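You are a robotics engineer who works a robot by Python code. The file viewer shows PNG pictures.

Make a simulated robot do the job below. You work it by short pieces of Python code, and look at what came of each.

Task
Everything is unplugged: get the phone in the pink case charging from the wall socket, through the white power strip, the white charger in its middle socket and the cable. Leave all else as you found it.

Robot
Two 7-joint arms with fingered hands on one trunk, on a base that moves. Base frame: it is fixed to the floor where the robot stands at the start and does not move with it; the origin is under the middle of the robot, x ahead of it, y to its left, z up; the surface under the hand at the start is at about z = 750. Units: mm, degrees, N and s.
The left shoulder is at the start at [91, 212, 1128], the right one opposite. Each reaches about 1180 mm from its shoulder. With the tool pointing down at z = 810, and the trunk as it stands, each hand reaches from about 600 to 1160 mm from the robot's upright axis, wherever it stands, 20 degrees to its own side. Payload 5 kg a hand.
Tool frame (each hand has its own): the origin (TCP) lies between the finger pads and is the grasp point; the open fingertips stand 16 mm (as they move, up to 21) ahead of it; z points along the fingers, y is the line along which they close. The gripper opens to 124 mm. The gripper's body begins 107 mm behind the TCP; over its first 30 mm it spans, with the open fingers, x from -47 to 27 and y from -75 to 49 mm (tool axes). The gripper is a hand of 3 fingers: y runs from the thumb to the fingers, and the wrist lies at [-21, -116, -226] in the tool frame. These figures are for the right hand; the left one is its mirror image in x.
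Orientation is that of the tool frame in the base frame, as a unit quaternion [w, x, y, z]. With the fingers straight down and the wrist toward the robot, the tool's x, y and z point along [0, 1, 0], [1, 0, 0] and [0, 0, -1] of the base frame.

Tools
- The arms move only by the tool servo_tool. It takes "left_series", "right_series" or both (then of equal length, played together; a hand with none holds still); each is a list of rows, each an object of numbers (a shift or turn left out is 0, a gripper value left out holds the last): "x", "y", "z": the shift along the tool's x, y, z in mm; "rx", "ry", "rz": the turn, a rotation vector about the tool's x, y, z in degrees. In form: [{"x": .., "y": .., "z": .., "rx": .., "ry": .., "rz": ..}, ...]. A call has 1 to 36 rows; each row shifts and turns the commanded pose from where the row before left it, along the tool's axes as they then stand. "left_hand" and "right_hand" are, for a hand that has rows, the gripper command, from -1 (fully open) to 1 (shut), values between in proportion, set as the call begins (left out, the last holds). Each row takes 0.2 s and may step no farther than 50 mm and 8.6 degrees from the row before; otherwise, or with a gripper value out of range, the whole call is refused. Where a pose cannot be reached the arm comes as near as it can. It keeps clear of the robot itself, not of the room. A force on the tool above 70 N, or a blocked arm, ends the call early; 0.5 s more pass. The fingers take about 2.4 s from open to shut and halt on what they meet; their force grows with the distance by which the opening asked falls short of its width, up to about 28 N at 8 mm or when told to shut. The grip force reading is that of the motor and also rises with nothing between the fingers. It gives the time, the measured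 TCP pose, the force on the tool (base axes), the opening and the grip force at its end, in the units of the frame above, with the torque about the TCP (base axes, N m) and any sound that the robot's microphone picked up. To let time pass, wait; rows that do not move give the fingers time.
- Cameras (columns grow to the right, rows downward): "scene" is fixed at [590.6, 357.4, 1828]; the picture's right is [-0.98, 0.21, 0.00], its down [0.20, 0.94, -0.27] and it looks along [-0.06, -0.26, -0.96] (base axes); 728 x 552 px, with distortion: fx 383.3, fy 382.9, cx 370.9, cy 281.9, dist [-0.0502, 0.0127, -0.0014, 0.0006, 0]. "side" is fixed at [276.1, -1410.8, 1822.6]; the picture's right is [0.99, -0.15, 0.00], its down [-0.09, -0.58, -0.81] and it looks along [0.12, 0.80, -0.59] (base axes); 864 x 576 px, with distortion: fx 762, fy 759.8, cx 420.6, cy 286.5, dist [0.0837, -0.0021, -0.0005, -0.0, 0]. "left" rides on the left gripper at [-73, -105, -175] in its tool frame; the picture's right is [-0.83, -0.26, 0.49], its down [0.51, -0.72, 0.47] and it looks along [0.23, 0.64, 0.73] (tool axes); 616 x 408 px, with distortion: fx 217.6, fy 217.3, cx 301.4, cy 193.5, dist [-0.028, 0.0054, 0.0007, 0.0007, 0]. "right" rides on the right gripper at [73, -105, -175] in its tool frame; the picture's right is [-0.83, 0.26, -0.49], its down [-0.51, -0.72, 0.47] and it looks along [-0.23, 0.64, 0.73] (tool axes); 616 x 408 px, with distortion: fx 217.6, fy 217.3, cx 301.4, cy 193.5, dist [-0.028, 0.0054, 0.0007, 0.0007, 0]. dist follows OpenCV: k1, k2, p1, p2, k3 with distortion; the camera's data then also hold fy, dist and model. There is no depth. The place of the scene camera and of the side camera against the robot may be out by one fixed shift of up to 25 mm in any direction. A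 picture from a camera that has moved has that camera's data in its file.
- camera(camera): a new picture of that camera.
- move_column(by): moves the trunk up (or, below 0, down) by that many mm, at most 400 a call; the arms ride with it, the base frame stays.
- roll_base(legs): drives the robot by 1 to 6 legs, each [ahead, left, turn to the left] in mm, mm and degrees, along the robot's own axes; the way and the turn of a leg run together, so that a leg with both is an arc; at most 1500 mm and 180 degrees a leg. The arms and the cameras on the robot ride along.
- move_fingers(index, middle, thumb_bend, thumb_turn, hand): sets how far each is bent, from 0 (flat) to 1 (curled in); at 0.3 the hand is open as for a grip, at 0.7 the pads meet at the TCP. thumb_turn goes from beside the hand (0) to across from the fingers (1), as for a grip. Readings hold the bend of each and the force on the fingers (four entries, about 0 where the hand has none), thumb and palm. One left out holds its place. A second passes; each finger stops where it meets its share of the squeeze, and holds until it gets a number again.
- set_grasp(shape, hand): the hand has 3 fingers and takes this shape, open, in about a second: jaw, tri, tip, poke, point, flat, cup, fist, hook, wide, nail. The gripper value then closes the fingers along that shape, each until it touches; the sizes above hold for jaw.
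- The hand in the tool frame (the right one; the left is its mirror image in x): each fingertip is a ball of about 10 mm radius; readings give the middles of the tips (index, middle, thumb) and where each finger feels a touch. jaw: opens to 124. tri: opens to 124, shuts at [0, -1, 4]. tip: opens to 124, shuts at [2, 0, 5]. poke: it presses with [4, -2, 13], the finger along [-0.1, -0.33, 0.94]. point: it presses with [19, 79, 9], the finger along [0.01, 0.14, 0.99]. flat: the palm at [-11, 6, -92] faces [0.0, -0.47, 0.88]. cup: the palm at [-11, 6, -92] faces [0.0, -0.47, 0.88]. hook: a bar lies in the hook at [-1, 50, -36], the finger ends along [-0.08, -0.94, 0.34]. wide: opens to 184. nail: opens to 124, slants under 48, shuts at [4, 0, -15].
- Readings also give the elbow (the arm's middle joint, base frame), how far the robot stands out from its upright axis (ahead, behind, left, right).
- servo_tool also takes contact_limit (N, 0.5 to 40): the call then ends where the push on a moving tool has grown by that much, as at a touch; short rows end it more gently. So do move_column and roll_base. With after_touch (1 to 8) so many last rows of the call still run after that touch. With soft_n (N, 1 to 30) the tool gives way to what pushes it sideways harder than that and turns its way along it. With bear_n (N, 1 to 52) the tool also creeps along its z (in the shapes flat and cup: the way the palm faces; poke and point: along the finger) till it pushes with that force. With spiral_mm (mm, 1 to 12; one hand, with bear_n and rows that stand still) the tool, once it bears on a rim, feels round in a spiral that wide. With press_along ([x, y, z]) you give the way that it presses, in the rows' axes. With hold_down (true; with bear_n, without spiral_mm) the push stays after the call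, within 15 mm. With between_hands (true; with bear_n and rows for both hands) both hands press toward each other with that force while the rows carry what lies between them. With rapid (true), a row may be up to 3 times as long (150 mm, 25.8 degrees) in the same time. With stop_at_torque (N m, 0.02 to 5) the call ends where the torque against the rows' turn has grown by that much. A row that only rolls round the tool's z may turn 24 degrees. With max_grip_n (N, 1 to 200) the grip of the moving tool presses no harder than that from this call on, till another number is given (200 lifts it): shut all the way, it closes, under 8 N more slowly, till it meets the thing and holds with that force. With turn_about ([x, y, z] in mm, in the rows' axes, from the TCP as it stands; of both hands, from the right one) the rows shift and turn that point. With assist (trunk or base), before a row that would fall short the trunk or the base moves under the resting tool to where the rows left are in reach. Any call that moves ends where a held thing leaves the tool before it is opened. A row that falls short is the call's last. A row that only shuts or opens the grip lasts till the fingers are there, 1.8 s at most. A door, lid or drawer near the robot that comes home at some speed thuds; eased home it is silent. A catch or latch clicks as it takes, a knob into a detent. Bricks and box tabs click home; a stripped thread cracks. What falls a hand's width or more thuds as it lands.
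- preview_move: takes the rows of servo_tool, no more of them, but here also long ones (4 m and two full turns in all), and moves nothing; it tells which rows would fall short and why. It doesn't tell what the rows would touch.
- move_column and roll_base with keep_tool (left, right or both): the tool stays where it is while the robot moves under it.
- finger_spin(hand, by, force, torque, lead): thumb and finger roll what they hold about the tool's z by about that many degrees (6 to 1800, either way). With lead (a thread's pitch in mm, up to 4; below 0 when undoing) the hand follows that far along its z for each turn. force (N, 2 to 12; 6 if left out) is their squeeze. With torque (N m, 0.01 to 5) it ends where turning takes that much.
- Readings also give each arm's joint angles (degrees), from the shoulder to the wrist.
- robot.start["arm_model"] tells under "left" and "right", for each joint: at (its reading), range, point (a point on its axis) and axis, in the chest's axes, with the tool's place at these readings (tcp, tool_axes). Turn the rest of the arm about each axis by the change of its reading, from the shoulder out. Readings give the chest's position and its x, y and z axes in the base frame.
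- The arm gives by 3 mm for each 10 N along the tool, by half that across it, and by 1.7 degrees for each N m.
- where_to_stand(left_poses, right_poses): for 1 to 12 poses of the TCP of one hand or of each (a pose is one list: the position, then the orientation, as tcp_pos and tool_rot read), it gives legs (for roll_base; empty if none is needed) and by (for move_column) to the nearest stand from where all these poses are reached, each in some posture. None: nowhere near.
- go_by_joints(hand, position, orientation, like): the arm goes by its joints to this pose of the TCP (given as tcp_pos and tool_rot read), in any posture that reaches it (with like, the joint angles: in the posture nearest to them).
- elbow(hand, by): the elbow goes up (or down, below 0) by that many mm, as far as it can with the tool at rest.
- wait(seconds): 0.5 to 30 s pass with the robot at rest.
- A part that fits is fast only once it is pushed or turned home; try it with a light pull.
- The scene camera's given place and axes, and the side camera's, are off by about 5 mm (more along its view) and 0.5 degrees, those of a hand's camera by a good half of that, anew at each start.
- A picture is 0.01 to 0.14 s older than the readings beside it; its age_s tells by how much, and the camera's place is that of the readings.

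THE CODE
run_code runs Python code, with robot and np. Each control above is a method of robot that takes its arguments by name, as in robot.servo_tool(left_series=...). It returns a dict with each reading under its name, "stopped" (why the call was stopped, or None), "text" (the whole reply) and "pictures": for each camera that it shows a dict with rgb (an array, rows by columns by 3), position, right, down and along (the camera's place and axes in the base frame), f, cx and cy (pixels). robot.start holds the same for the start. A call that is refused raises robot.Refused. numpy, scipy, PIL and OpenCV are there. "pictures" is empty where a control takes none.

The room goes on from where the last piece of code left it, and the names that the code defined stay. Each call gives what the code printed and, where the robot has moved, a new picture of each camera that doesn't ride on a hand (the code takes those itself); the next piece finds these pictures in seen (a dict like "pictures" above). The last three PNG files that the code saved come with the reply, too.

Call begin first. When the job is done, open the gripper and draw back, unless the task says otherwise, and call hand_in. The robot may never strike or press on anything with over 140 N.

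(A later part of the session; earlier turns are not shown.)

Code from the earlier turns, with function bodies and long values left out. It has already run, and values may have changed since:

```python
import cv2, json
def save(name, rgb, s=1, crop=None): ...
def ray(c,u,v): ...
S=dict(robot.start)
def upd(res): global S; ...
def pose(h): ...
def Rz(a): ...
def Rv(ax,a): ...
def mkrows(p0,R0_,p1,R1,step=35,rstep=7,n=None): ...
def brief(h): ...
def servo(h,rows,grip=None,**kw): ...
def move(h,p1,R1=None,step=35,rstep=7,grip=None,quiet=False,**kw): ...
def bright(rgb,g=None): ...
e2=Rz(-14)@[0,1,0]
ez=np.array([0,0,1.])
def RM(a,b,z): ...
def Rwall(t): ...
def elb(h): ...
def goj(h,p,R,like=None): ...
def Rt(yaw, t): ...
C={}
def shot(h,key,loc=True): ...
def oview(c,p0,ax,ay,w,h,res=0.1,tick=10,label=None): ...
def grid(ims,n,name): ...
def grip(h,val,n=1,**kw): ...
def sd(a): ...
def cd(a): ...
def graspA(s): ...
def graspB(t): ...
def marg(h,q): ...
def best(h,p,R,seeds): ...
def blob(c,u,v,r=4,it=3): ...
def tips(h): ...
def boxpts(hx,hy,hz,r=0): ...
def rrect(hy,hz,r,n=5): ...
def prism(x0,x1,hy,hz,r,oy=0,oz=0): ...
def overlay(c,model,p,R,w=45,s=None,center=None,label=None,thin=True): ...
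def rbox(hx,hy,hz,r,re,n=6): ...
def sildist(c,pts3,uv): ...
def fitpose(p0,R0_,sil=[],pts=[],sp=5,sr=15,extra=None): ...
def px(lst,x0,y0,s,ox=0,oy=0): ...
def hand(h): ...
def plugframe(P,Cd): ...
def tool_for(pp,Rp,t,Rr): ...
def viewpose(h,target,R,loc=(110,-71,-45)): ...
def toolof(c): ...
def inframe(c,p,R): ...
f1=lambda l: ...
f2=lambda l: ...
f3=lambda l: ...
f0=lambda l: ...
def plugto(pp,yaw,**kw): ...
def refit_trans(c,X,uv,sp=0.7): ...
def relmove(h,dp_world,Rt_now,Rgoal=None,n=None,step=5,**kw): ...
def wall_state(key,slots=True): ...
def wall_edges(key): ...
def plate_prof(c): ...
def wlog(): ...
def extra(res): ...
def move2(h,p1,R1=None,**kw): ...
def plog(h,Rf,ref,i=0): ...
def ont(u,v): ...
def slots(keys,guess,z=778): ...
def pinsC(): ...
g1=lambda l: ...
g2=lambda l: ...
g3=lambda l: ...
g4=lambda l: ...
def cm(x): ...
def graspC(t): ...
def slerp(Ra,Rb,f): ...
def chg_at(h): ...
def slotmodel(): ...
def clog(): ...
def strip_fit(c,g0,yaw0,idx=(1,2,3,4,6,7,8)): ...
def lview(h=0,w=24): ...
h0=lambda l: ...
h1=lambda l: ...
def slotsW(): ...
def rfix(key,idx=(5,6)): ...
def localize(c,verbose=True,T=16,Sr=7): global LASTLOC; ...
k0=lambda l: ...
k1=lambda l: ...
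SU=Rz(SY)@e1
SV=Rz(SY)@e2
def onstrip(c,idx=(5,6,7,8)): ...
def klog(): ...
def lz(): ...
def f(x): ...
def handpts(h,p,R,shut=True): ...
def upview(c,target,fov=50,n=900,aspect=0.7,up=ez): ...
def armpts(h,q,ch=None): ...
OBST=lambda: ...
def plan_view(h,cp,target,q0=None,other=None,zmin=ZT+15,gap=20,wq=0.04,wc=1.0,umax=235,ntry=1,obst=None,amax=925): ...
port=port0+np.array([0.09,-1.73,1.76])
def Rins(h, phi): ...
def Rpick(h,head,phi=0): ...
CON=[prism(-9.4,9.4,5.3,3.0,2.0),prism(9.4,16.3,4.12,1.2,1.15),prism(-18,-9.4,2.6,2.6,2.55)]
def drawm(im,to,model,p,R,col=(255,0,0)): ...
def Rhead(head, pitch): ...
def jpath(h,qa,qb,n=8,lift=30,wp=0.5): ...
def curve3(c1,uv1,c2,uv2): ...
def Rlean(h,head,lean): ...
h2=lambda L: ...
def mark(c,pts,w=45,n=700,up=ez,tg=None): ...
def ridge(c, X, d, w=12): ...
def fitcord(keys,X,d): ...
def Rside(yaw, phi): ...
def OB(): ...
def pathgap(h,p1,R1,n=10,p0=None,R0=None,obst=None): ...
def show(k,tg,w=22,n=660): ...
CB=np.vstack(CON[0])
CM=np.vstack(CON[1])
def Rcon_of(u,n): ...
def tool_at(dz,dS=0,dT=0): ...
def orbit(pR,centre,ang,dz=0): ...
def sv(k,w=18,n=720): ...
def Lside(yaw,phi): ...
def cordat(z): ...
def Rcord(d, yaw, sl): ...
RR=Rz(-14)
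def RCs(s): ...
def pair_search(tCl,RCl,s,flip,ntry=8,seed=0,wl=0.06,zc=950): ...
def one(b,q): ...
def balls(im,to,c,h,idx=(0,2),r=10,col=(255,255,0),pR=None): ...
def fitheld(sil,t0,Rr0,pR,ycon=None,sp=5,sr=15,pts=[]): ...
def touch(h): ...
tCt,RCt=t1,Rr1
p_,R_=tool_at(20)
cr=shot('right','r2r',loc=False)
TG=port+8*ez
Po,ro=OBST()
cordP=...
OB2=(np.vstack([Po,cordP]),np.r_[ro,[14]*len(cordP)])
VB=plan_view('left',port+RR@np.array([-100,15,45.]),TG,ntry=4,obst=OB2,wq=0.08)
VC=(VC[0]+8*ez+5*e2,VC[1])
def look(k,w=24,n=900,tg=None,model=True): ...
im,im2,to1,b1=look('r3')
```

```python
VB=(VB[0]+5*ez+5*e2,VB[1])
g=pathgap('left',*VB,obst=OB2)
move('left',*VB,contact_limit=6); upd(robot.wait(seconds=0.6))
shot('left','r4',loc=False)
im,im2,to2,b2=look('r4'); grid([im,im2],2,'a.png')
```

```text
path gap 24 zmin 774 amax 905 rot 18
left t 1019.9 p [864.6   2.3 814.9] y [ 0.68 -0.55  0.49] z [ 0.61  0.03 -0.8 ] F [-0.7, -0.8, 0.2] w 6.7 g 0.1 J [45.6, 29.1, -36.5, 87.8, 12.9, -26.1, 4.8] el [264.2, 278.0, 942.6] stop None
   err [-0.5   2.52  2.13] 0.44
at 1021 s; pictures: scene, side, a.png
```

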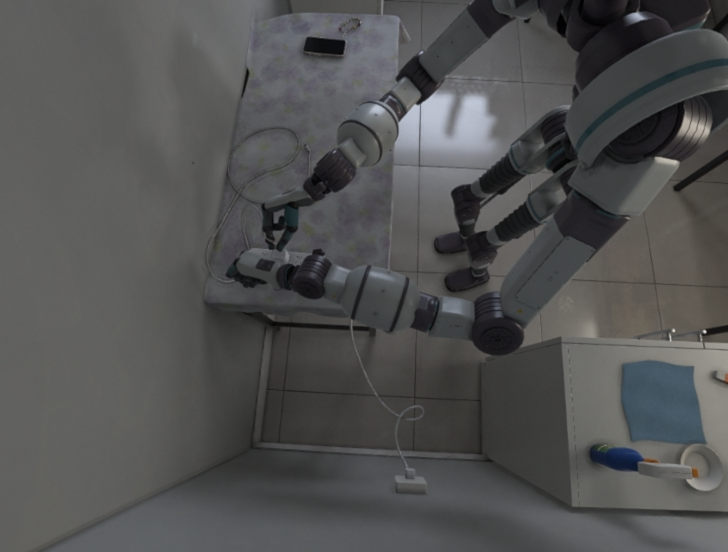

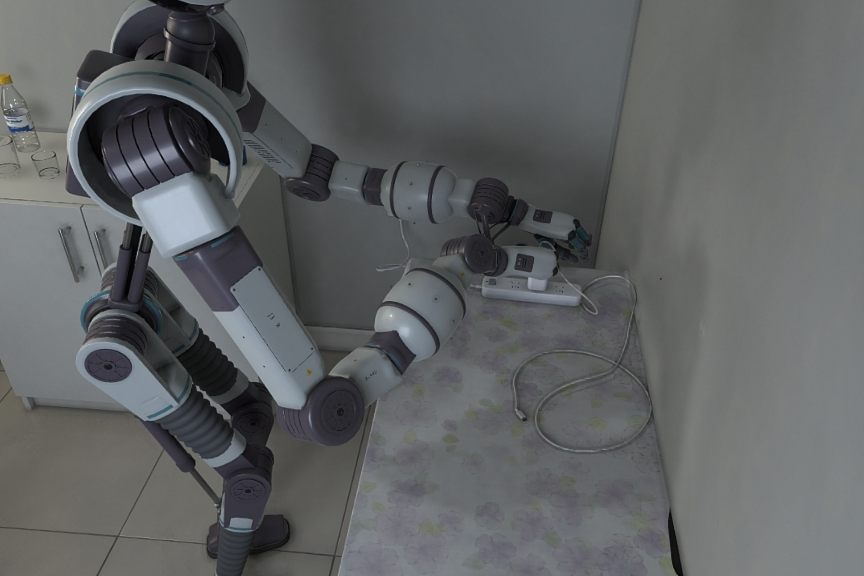

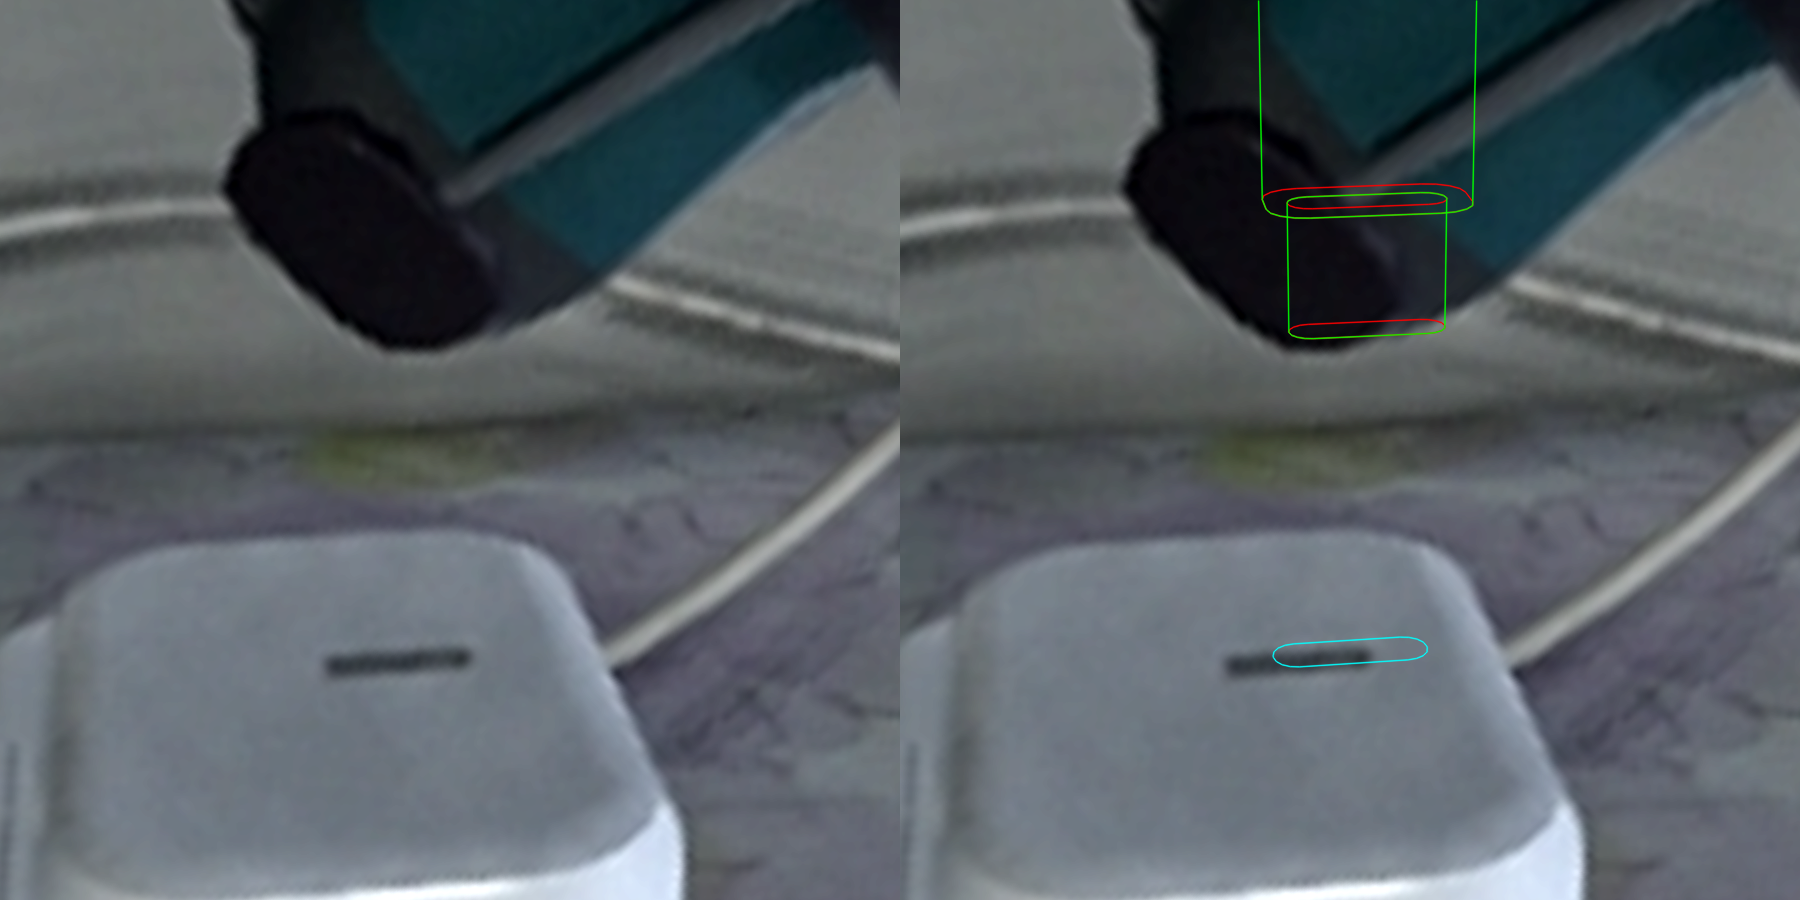

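```python
for off_ in ([-5,130,45.],[5,110,40.],[-15,150,50.]):
    V_=plan_view('left',port+RR@np.array(off_),TG,q0=[70,37,-70,70,70,-25,-40],ntry=4,obst=OB2,wq=0.06,gap=15)
    globals()['VA%d'%off_[1]]=V_
```

```text
left cost 783 camerr [-33.  15.  12.] tcp [892. 226. 785.] q [ 63.  27. -45.  57. 101. -36. -75.] gap 14 zmin 763 el [ 296.  342. 1019.] uv [495.  43.]
left cost 1365 camerr [-45.  15.  15.] tcp [894. 227. 785.] q [ 64.  31. -52.  63.  94. -25. -62.] gap 14 zmin 763 el [ 285.  361. 1028.] uv [513.  34.]
left cost 18 camerr [-0. -0.  0.] tcp [893. 153. 809.] q [  71.   23.  -54.   47.  122.  -55. -115.] gap 15 zmin 787 el [ 349.  320. 1055.] uv [395.  74.]
at 1021 s; pictures: none, as the robot has not moved
```

```python
VA=(VA150[0]+5*ez,VA150[1])
move('left',VC[0]+40*ez+10*e2,VC[1],quiet=True)
pathgap('left',VA[0]+40*ez,VA[1],obst=OB2)
move('left',VA[0]+40*ez,VA[1],quiet=True); move('left',*VA,contact_limit=6); upd(robot.wait(seconds=0.6))
shot('left','r5',loc=False)
im,im2,to2,b2=look('r5'); grid([im,im2],2,'a.png'); save('b.png',bright(C['r5']['rgb']),2)
```

```text
path gap 27 zmin 812 amax 915 rot 40
left t 1029.2 p [901.6 -65.2 814.4] y [-0.1  -0.9   0.42] z [ 0.43 -0.42 -0.8 ] F [-0.9, 0.4, -0.6] w 6.7 g 0.1 J [71.4, 23.8, -54.1, 48.0, 122.2, -54.3, -114.2] el [417.0, 230.7, 1056.1] stop None
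   err [-1.76  2.04  0.15] 0.07
at 1030 s; pictures: scene, side, a.png, b.png
```

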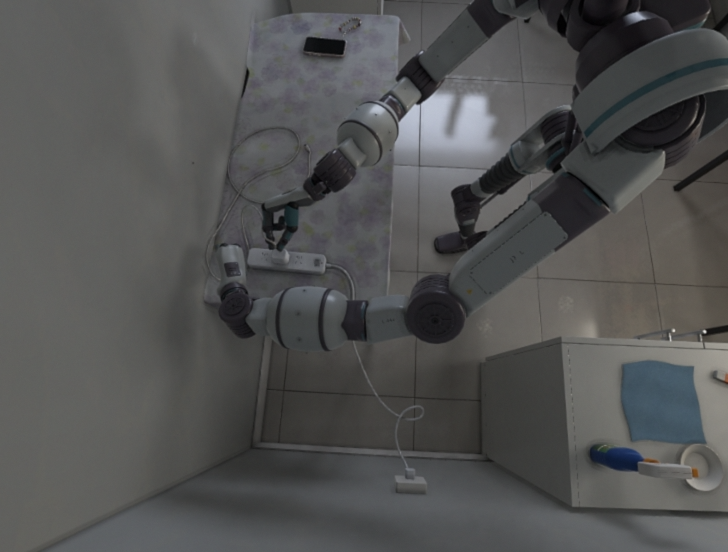

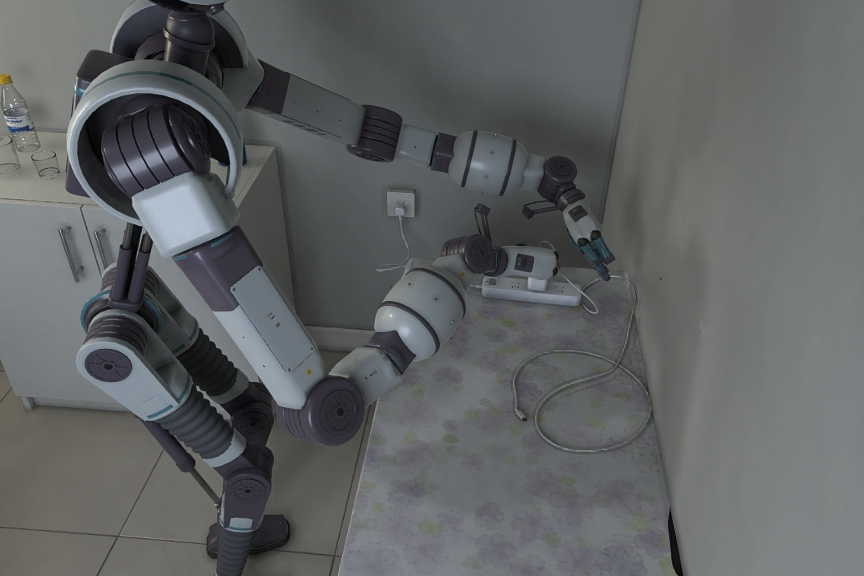

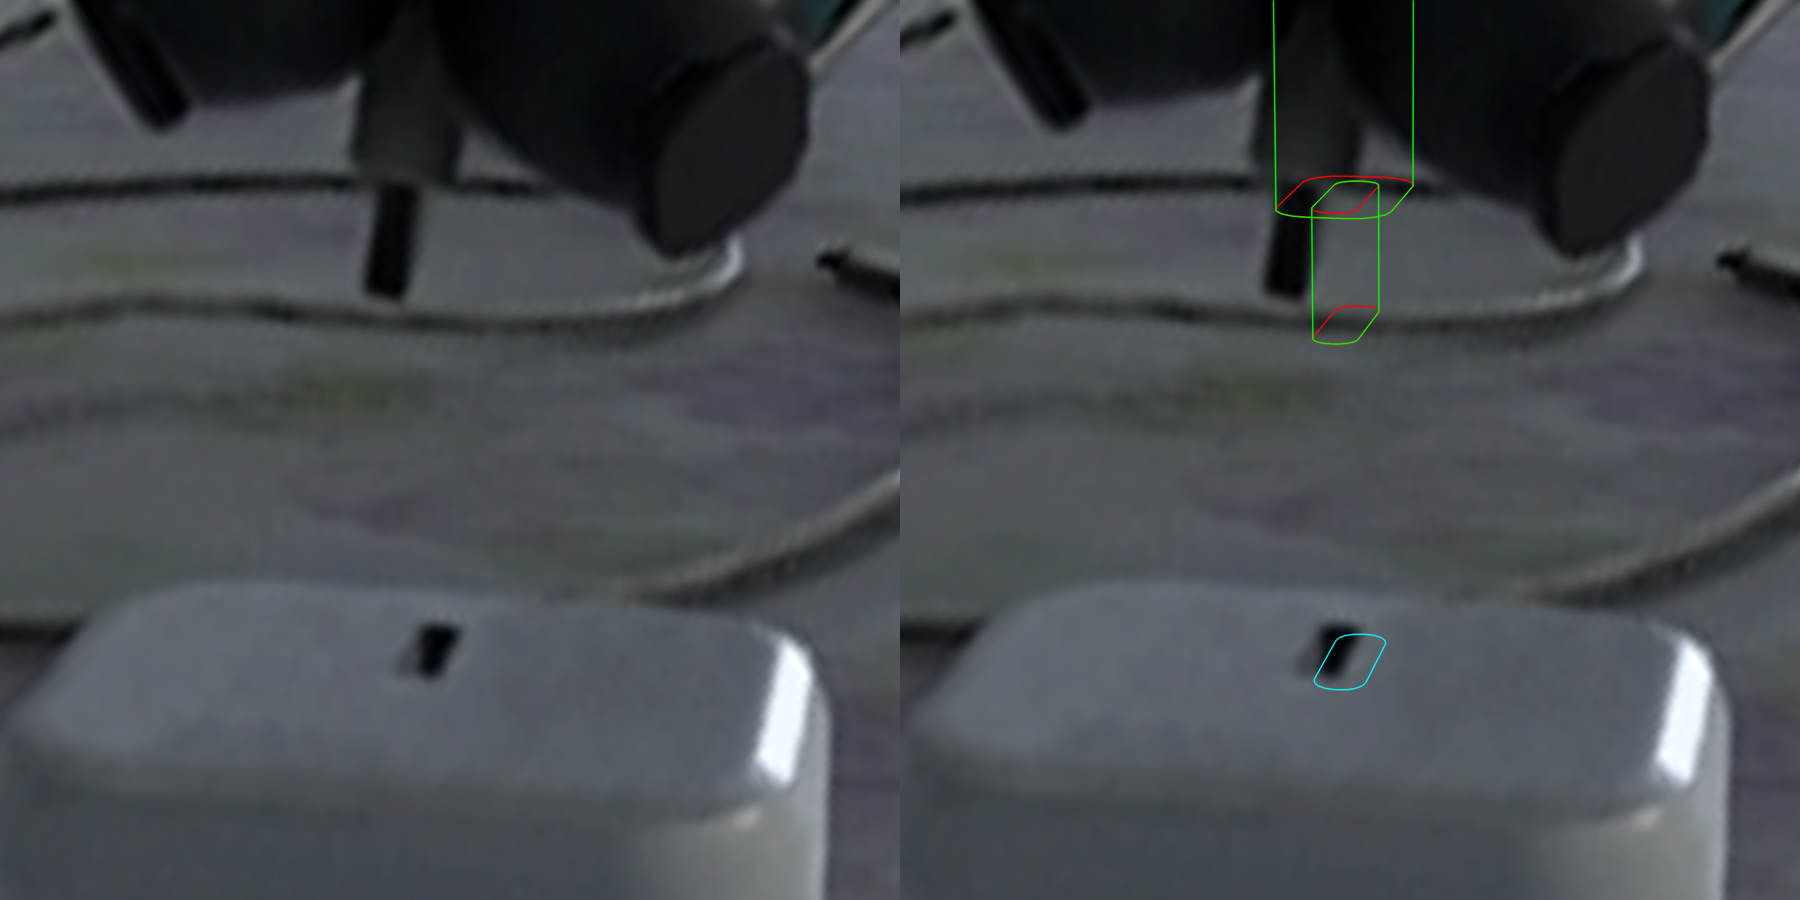

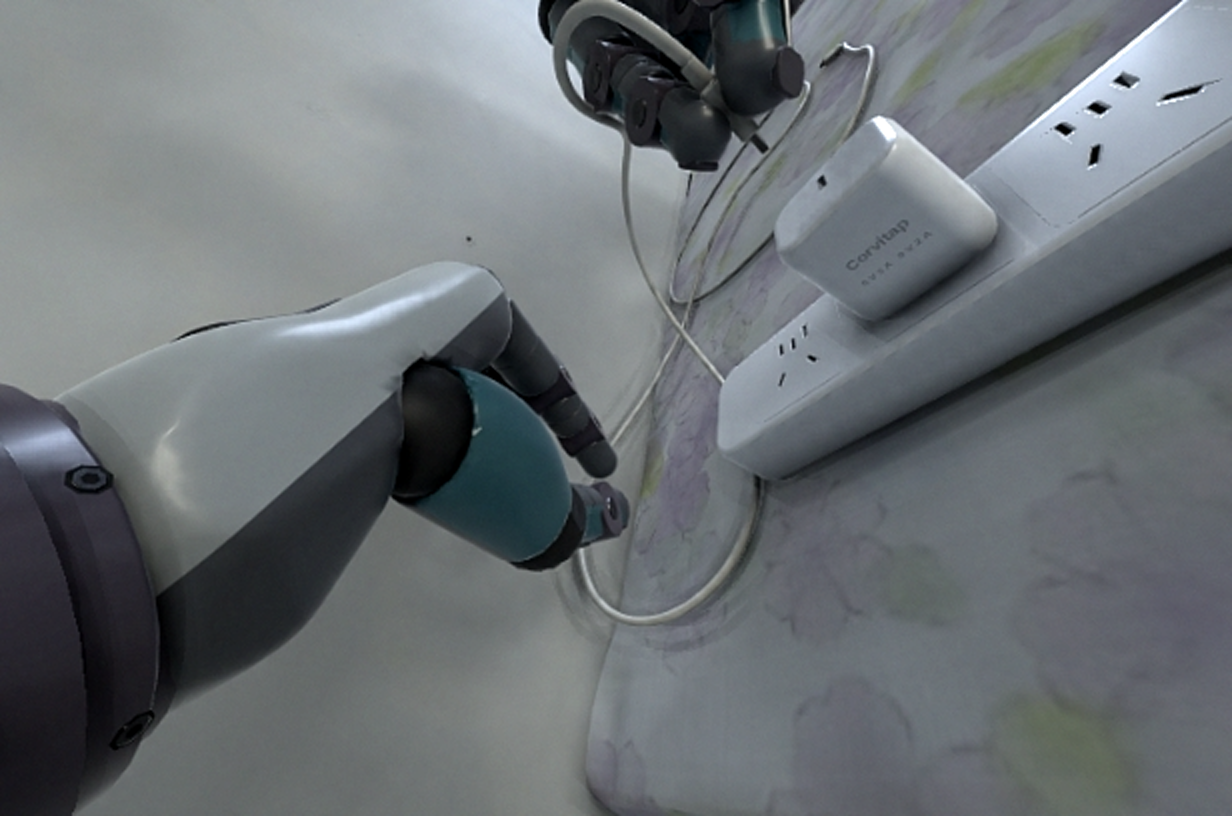

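```python
def regcam(c,uv,X):
    c=dict(c); o,d=ray(c,*uv); v=X-o; c['position']=o+(v-d*np.dot(v,d)); return c
c3=regcam(C['r3'],one(b1,(414,667)),port); c5=regcam(C['r5'],one(b2,(431,652)),port)
print(c3['position']-C['r3']['position'],c5['position']-C['r5']['position'])
p,R=pose('right')
sil=[(c3,CM,b1([(387,215),(388,312),(410,327),(450,312),(490,297)])),(c3,CB,b1([(360,120),(360,178),(380,193)])),
     (c5,CM,b2([(372,198),(363,285),(418,198),(407,290),(385,300)])),(c5,CB,b2([(358,85),(351,163),(466,125),(459,175),(365,184)]))]
pcn,Rcn=fitpose(p+R@tCt,R@RCt,sil=sil,sr=15)
def rel(pcn,Rcn):
    tip=pcn+16.3*Rcn[:,0]; d=tip-port; u=Rcn[:,0]; n=Rcn[:,2]
    print('tip S %.2f V %.2f z %.2f | tilt toS %.1f toV %.1f | yaw %.1f'%(d@SU,d@SV,d[2],np.degrees(np.arcsin(u@SU)),np.degrees(np.arcsin(u@SV)),np.degrees(np.arctan2(-n@SV,-n@SU))))
rel(pcn,Rcn); rel(p+R@tCt,R@RCt)
ims=[]
for c in (c3,c5):
    im,to,_=upview(c,port+12*ez,24,n=800,aspect=1.0); ims.append(drawm(im,to,CON,pcn,Rcn))
grid(ims,2,'a.png')
```

```text
[-1.53 -1.37  0.83] [-1.    0.3  -0.45]
fit d [-0.58  4.14 -0.84] rot [-8.42  7.29  0.41] sd [0.31 0.57 0.18 2.58 1.73 2.92] rms 0.9
tip S 3.31 V -5.15 z 19.35 | tilt toS 7.1 toV -0.0 | yaw 8.3
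tip S 0.41 V -1.03 z 18.65 | tilt toS -0.2 toV -0.1 | yaw -0.2
at 1030 s; pictures: a.png
```

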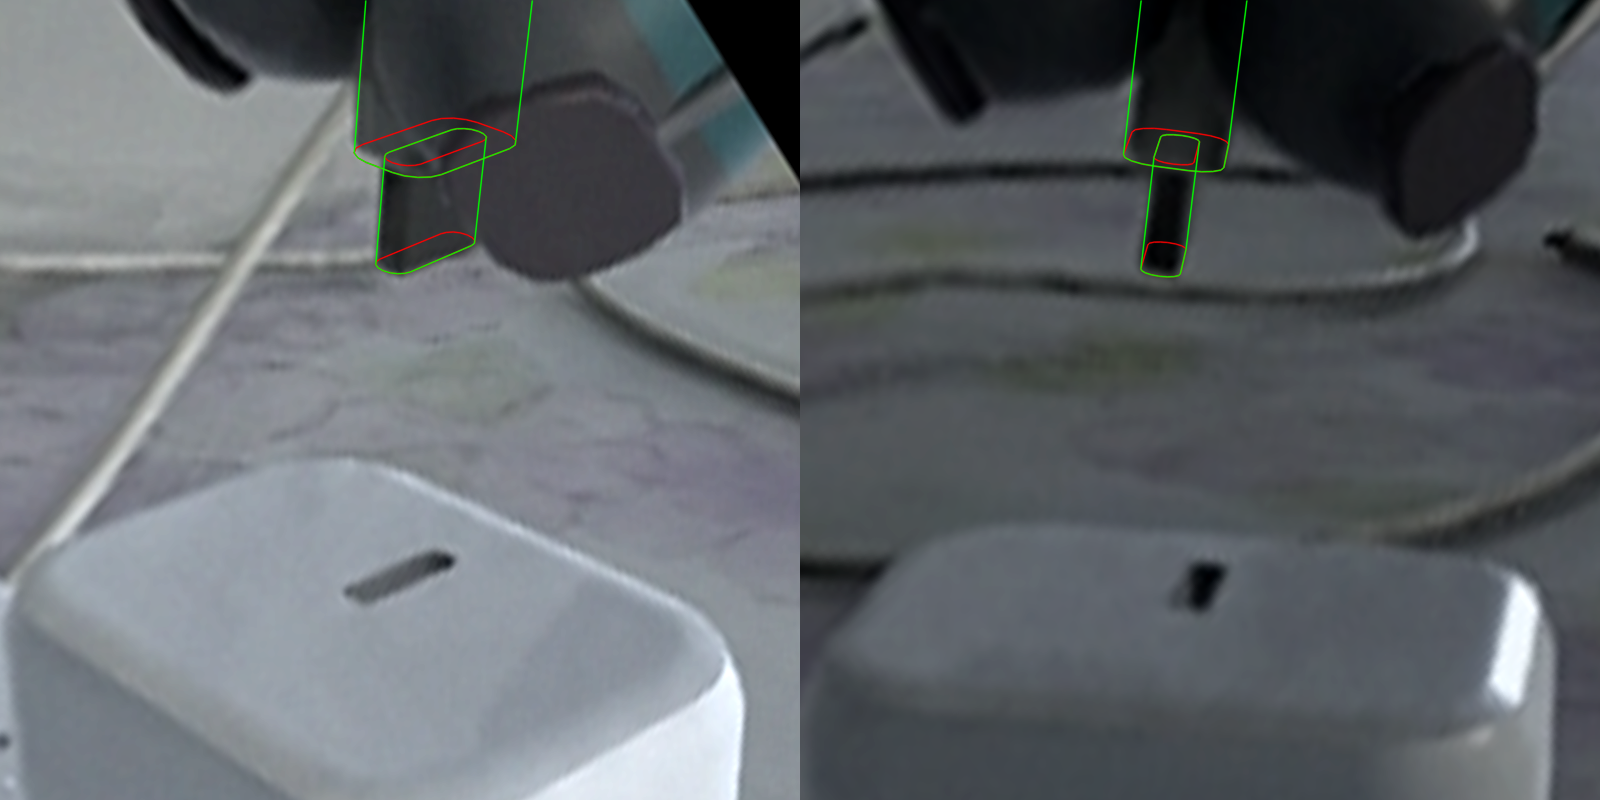

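```python
Rcn2=Rv(SU,-4)@Rcn   # tip a little toward -V, as the front-left view suggests
tip=pcn+16.3*Rcn[:,0]; pcn2=tip-16.3*Rcn2[:,0]; rel(pcn2,Rcn2)
tCt,RCt=R.T@(pcn2-p),R.T@Rcn2; print(tCt,RCt)
p_,R_=tool_at(16); move('right',p_,R_,rstep=3,step=5); p_,R_=tool_at(7); move('right',p_,R_,step=4,contact_limit=3); upd(robot.wait(seconds=1))
print(S['right_width'],S['right_fingertips'],S['right_finger forces'],touch('right'))
shot('left','r6',loc=False); shot('right','r6r',loc=False)
move('left',VA[0]+40*ez,VA[1],quiet=True); move('left',VC[0]+40*ez+10*e2,VC[1],quiet=True); move('left',*VC,quiet=True); upd(robot.wait(seconds=0.6)); shot('left','r7',loc=False)
im1,im1m,to1,b1=look('r7',w=18,tg=port+8*ez); im2,im2m,to2,b2=look('r6',w=18,tg=port+8*ez); grid([im1,im2,im1m,im2m],2,'a.png')
```

```text
tip S 3.31 V -5.15 z 19.35 | tilt toS 7.1 toV -4.0 | yaw 8.7
[-1.14 -2.4   1.2 ] [[-0.84 -0.45 -0.29]
 [ 0.15  0.32 -0.93]
 [ 0.52 -0.83 -0.21]]
right t 1034.4 p [752.1 -59.5 857.1] y [ 0.78 -0.61 -0.15] z [ 0.46  0.72 -0.52] F [-0.1, -0.7, 0.1] w 1.6 g 11.2 J [38.1, 13.3, -40.3, 101.5, -8.5, -54.8, 112.3] el [226.8, -447.7, 879.1] stop None
   err [-0.11  0.22  1.65] 0.47
right t 1035.5 p [751.7 -59.4 845.7] y [ 0.78 -0.6  -0.15] z [ 0.46  0.73 -0.51] F [0.0, -0.1, -0.3] w 1.6 g 11.3 J [37.6, 13.2, -40.1, 100.5, -8.4, -53.4, 112.5] el [221.4, -445.7, 875.4] stop None
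   err [-0.51  0.32 -0.75] 0.22
1.6 [[5.1, 5.6, 4.6], [-13.2, -3.2, -70.7], [-1.9, -12.8, 3.2]] [10.6, 0.0, 0.0, 0.1, 10.6, 0.0] ['right_touch: [[2.8, -0.8, 4.1], -, [0.1, -5.6, 3.8]]']
at 1042 s; pictures: scene, side, a.png
```

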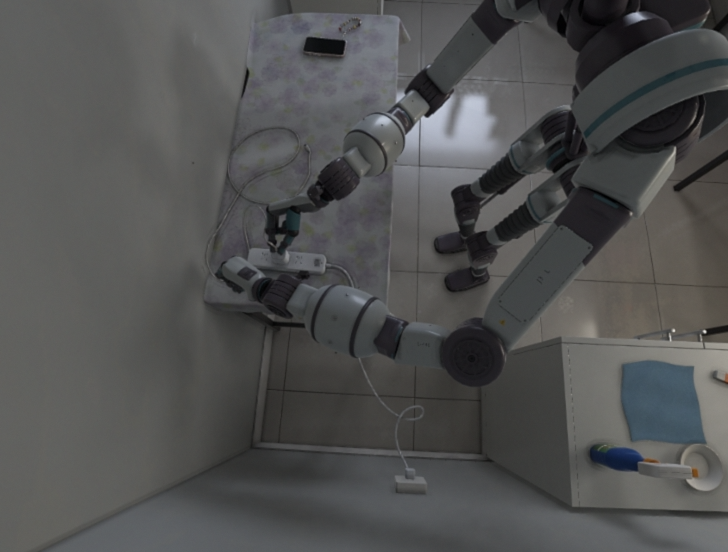

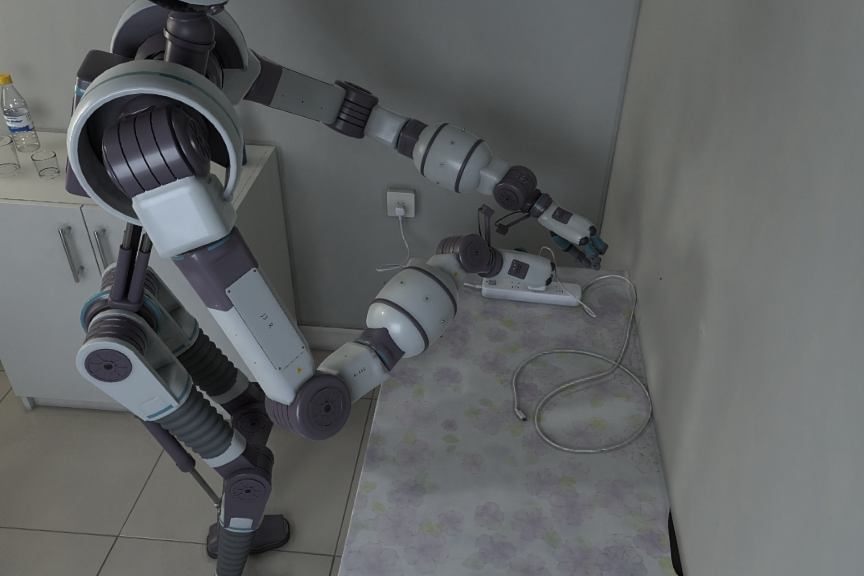

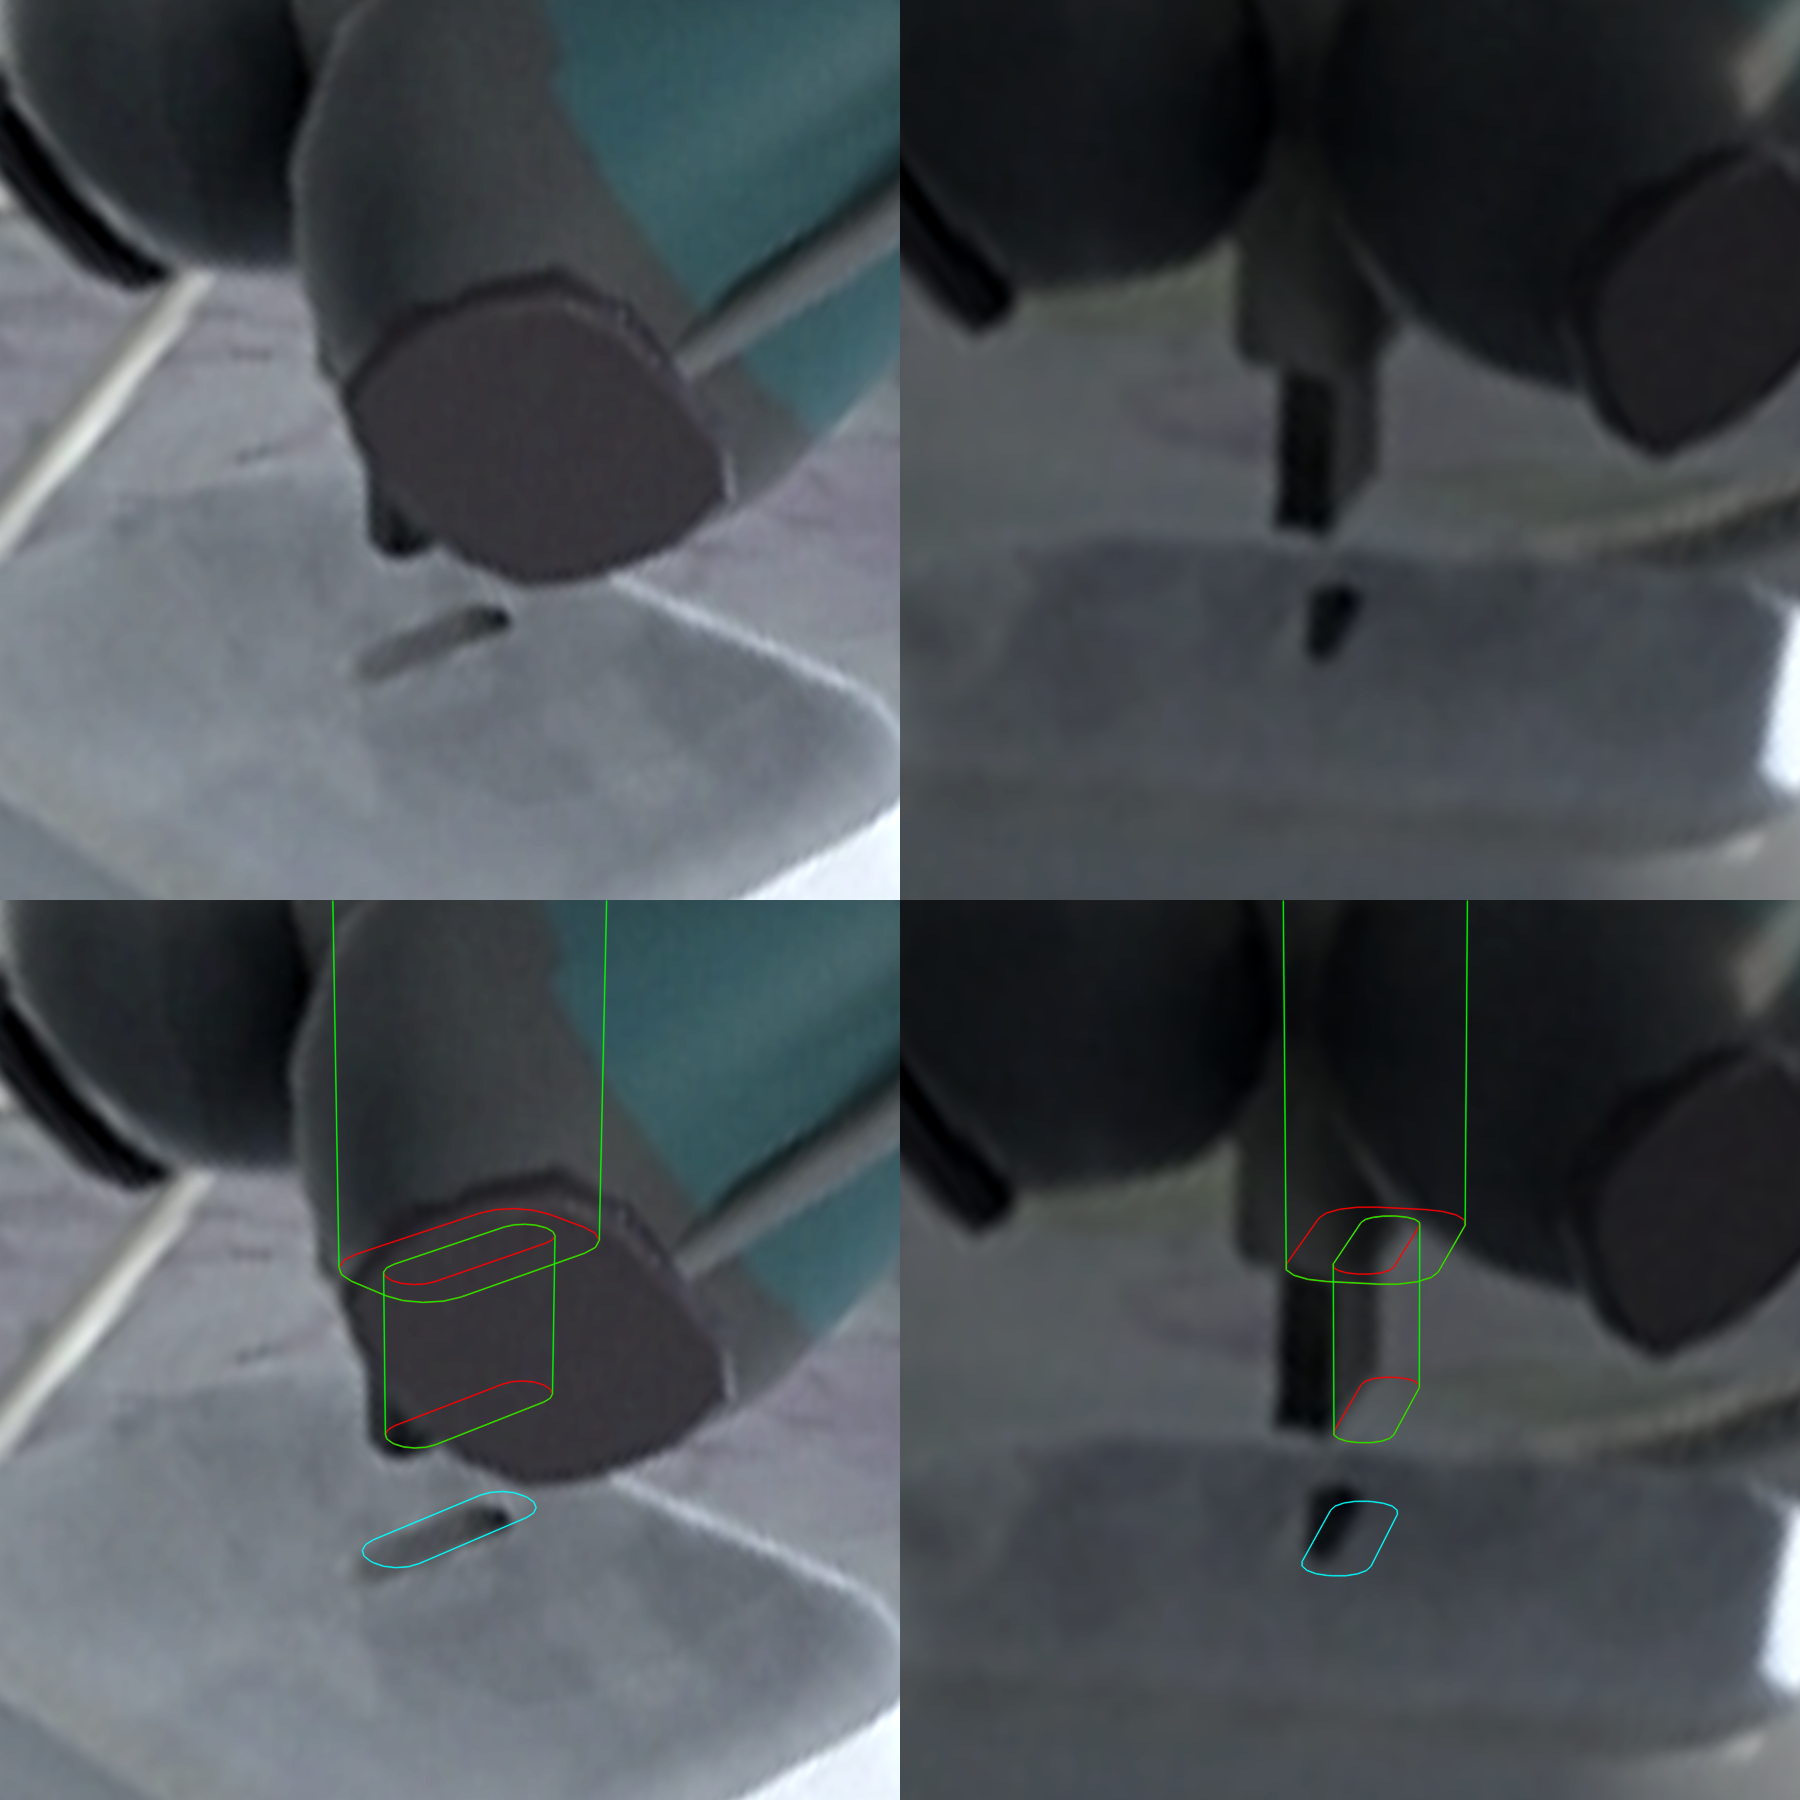

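```python
def nudge(h,dp,rot=None,about=None,n=2,**kw):
    p,R=pose(h); Rg=R if rot is None else rot@R; d=np.array(dp,float)
    if rot is not None and about is not None: a=about-p; d=d+a-rot@a
    rows=mkrows(np.zeros(3),R,d,Rg,5,2,n); return servo(h,rows,**kw)
p,R=pose('right'); tipw=p+R@(tCt+16.3*RCt[:,0])
nudge('right',1.2*SV-3.2*ez,Rz(4),tipw,n=3); upd(robot.wait(seconds=0.8)); brief('right')
shot('left','r8',loc=False)
move('left',VC[0]+40*ez+10*e2,VC[1],quiet=True); move('left',VA[0]+40*ez,VA[1],quiet=True); move('left',*VA,quiet=True); upd(robot.wait(seconds=0.6)); shot('left','r9',loc=False)
im1,im1m,to1,b1=look('r8',w=14,tg=port+5*ez); im2,im2m,to2,b2=look('r9',w=14,tg=port+5*ez); grid([im1,im2],2,'a.png'); print(S['right_fingertips'],touch('right'),S['right_mean force'])
```

```text
right t 1047.1 p [752.8 -59.5 842.9] y [ 0.82 -0.55 -0.16] z [ 0.4   0.75 -0.52] F [-0.6, 0.7, -0.1] w 1.6 g 11.0 J [39.3, 15.7, -41.8, 99.7, -3.5, -50.6, 110.6] el [234.6, -470.1, 884.9] stop None
[[5.1, 5.6, 4.6], [-13.2, -3.2, -70.7], [-1.9, -12.8, 3.2]] ['right_touch: [[3.1, -0.9, 3.8], -, [-0.3, -6.5, 3.1]]'] [-0.11, -0.46, 0.09]
at 1053 s; pictures: scene, side, a.png
```

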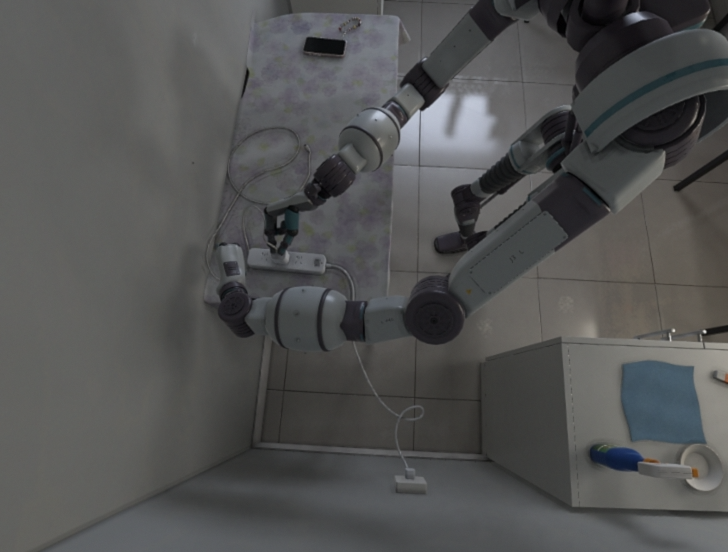

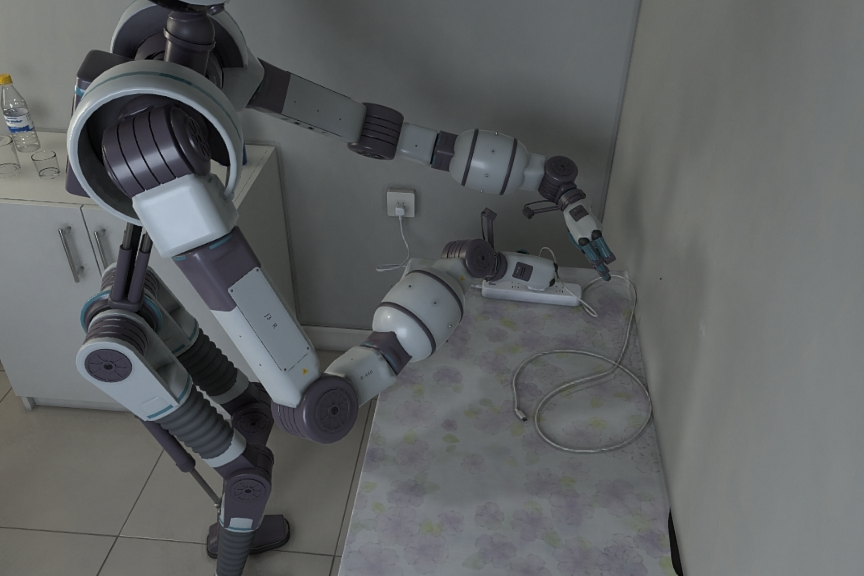

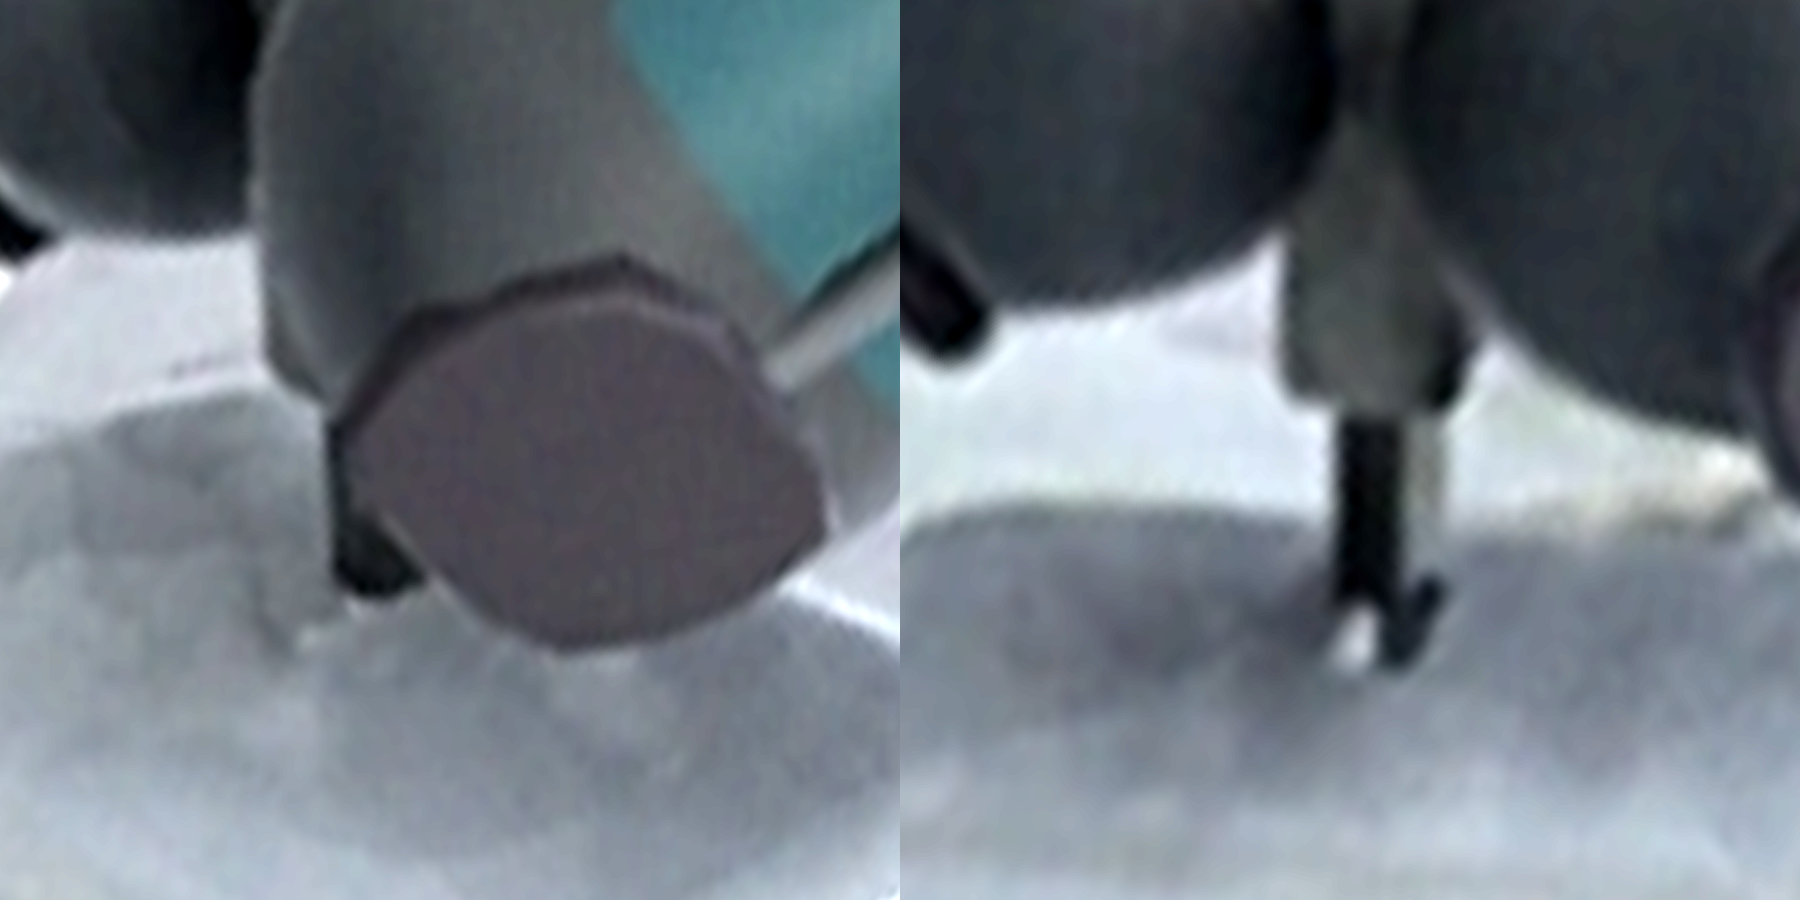

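```python
print(C['r7']['position'],C['r8']['position'])
a,toa,ba=upview(C['r7'],port+3*ez,10,n=900,aspect=0.8); b,tob,bb=upview(C['r8'],port+3*ez,10,n=900,aspect=0.8)
for im in (a,b):
    for x in range(200,700,50): cv2.line(im,(x,0),(x,40),(255,255,0),1); cv2.putText(im,str(x),(x-15,55),0,0.45,(255,255,0),1)
mix=(a.astype(float)*0.5+b*0.5).astype(np.uint8)
grid([a,b,mix],2,'a.png')
```

```text
[699.76  34.57 876.27] [699.86  34.57 876.27]
at 1053 s; pictures: a.png
```

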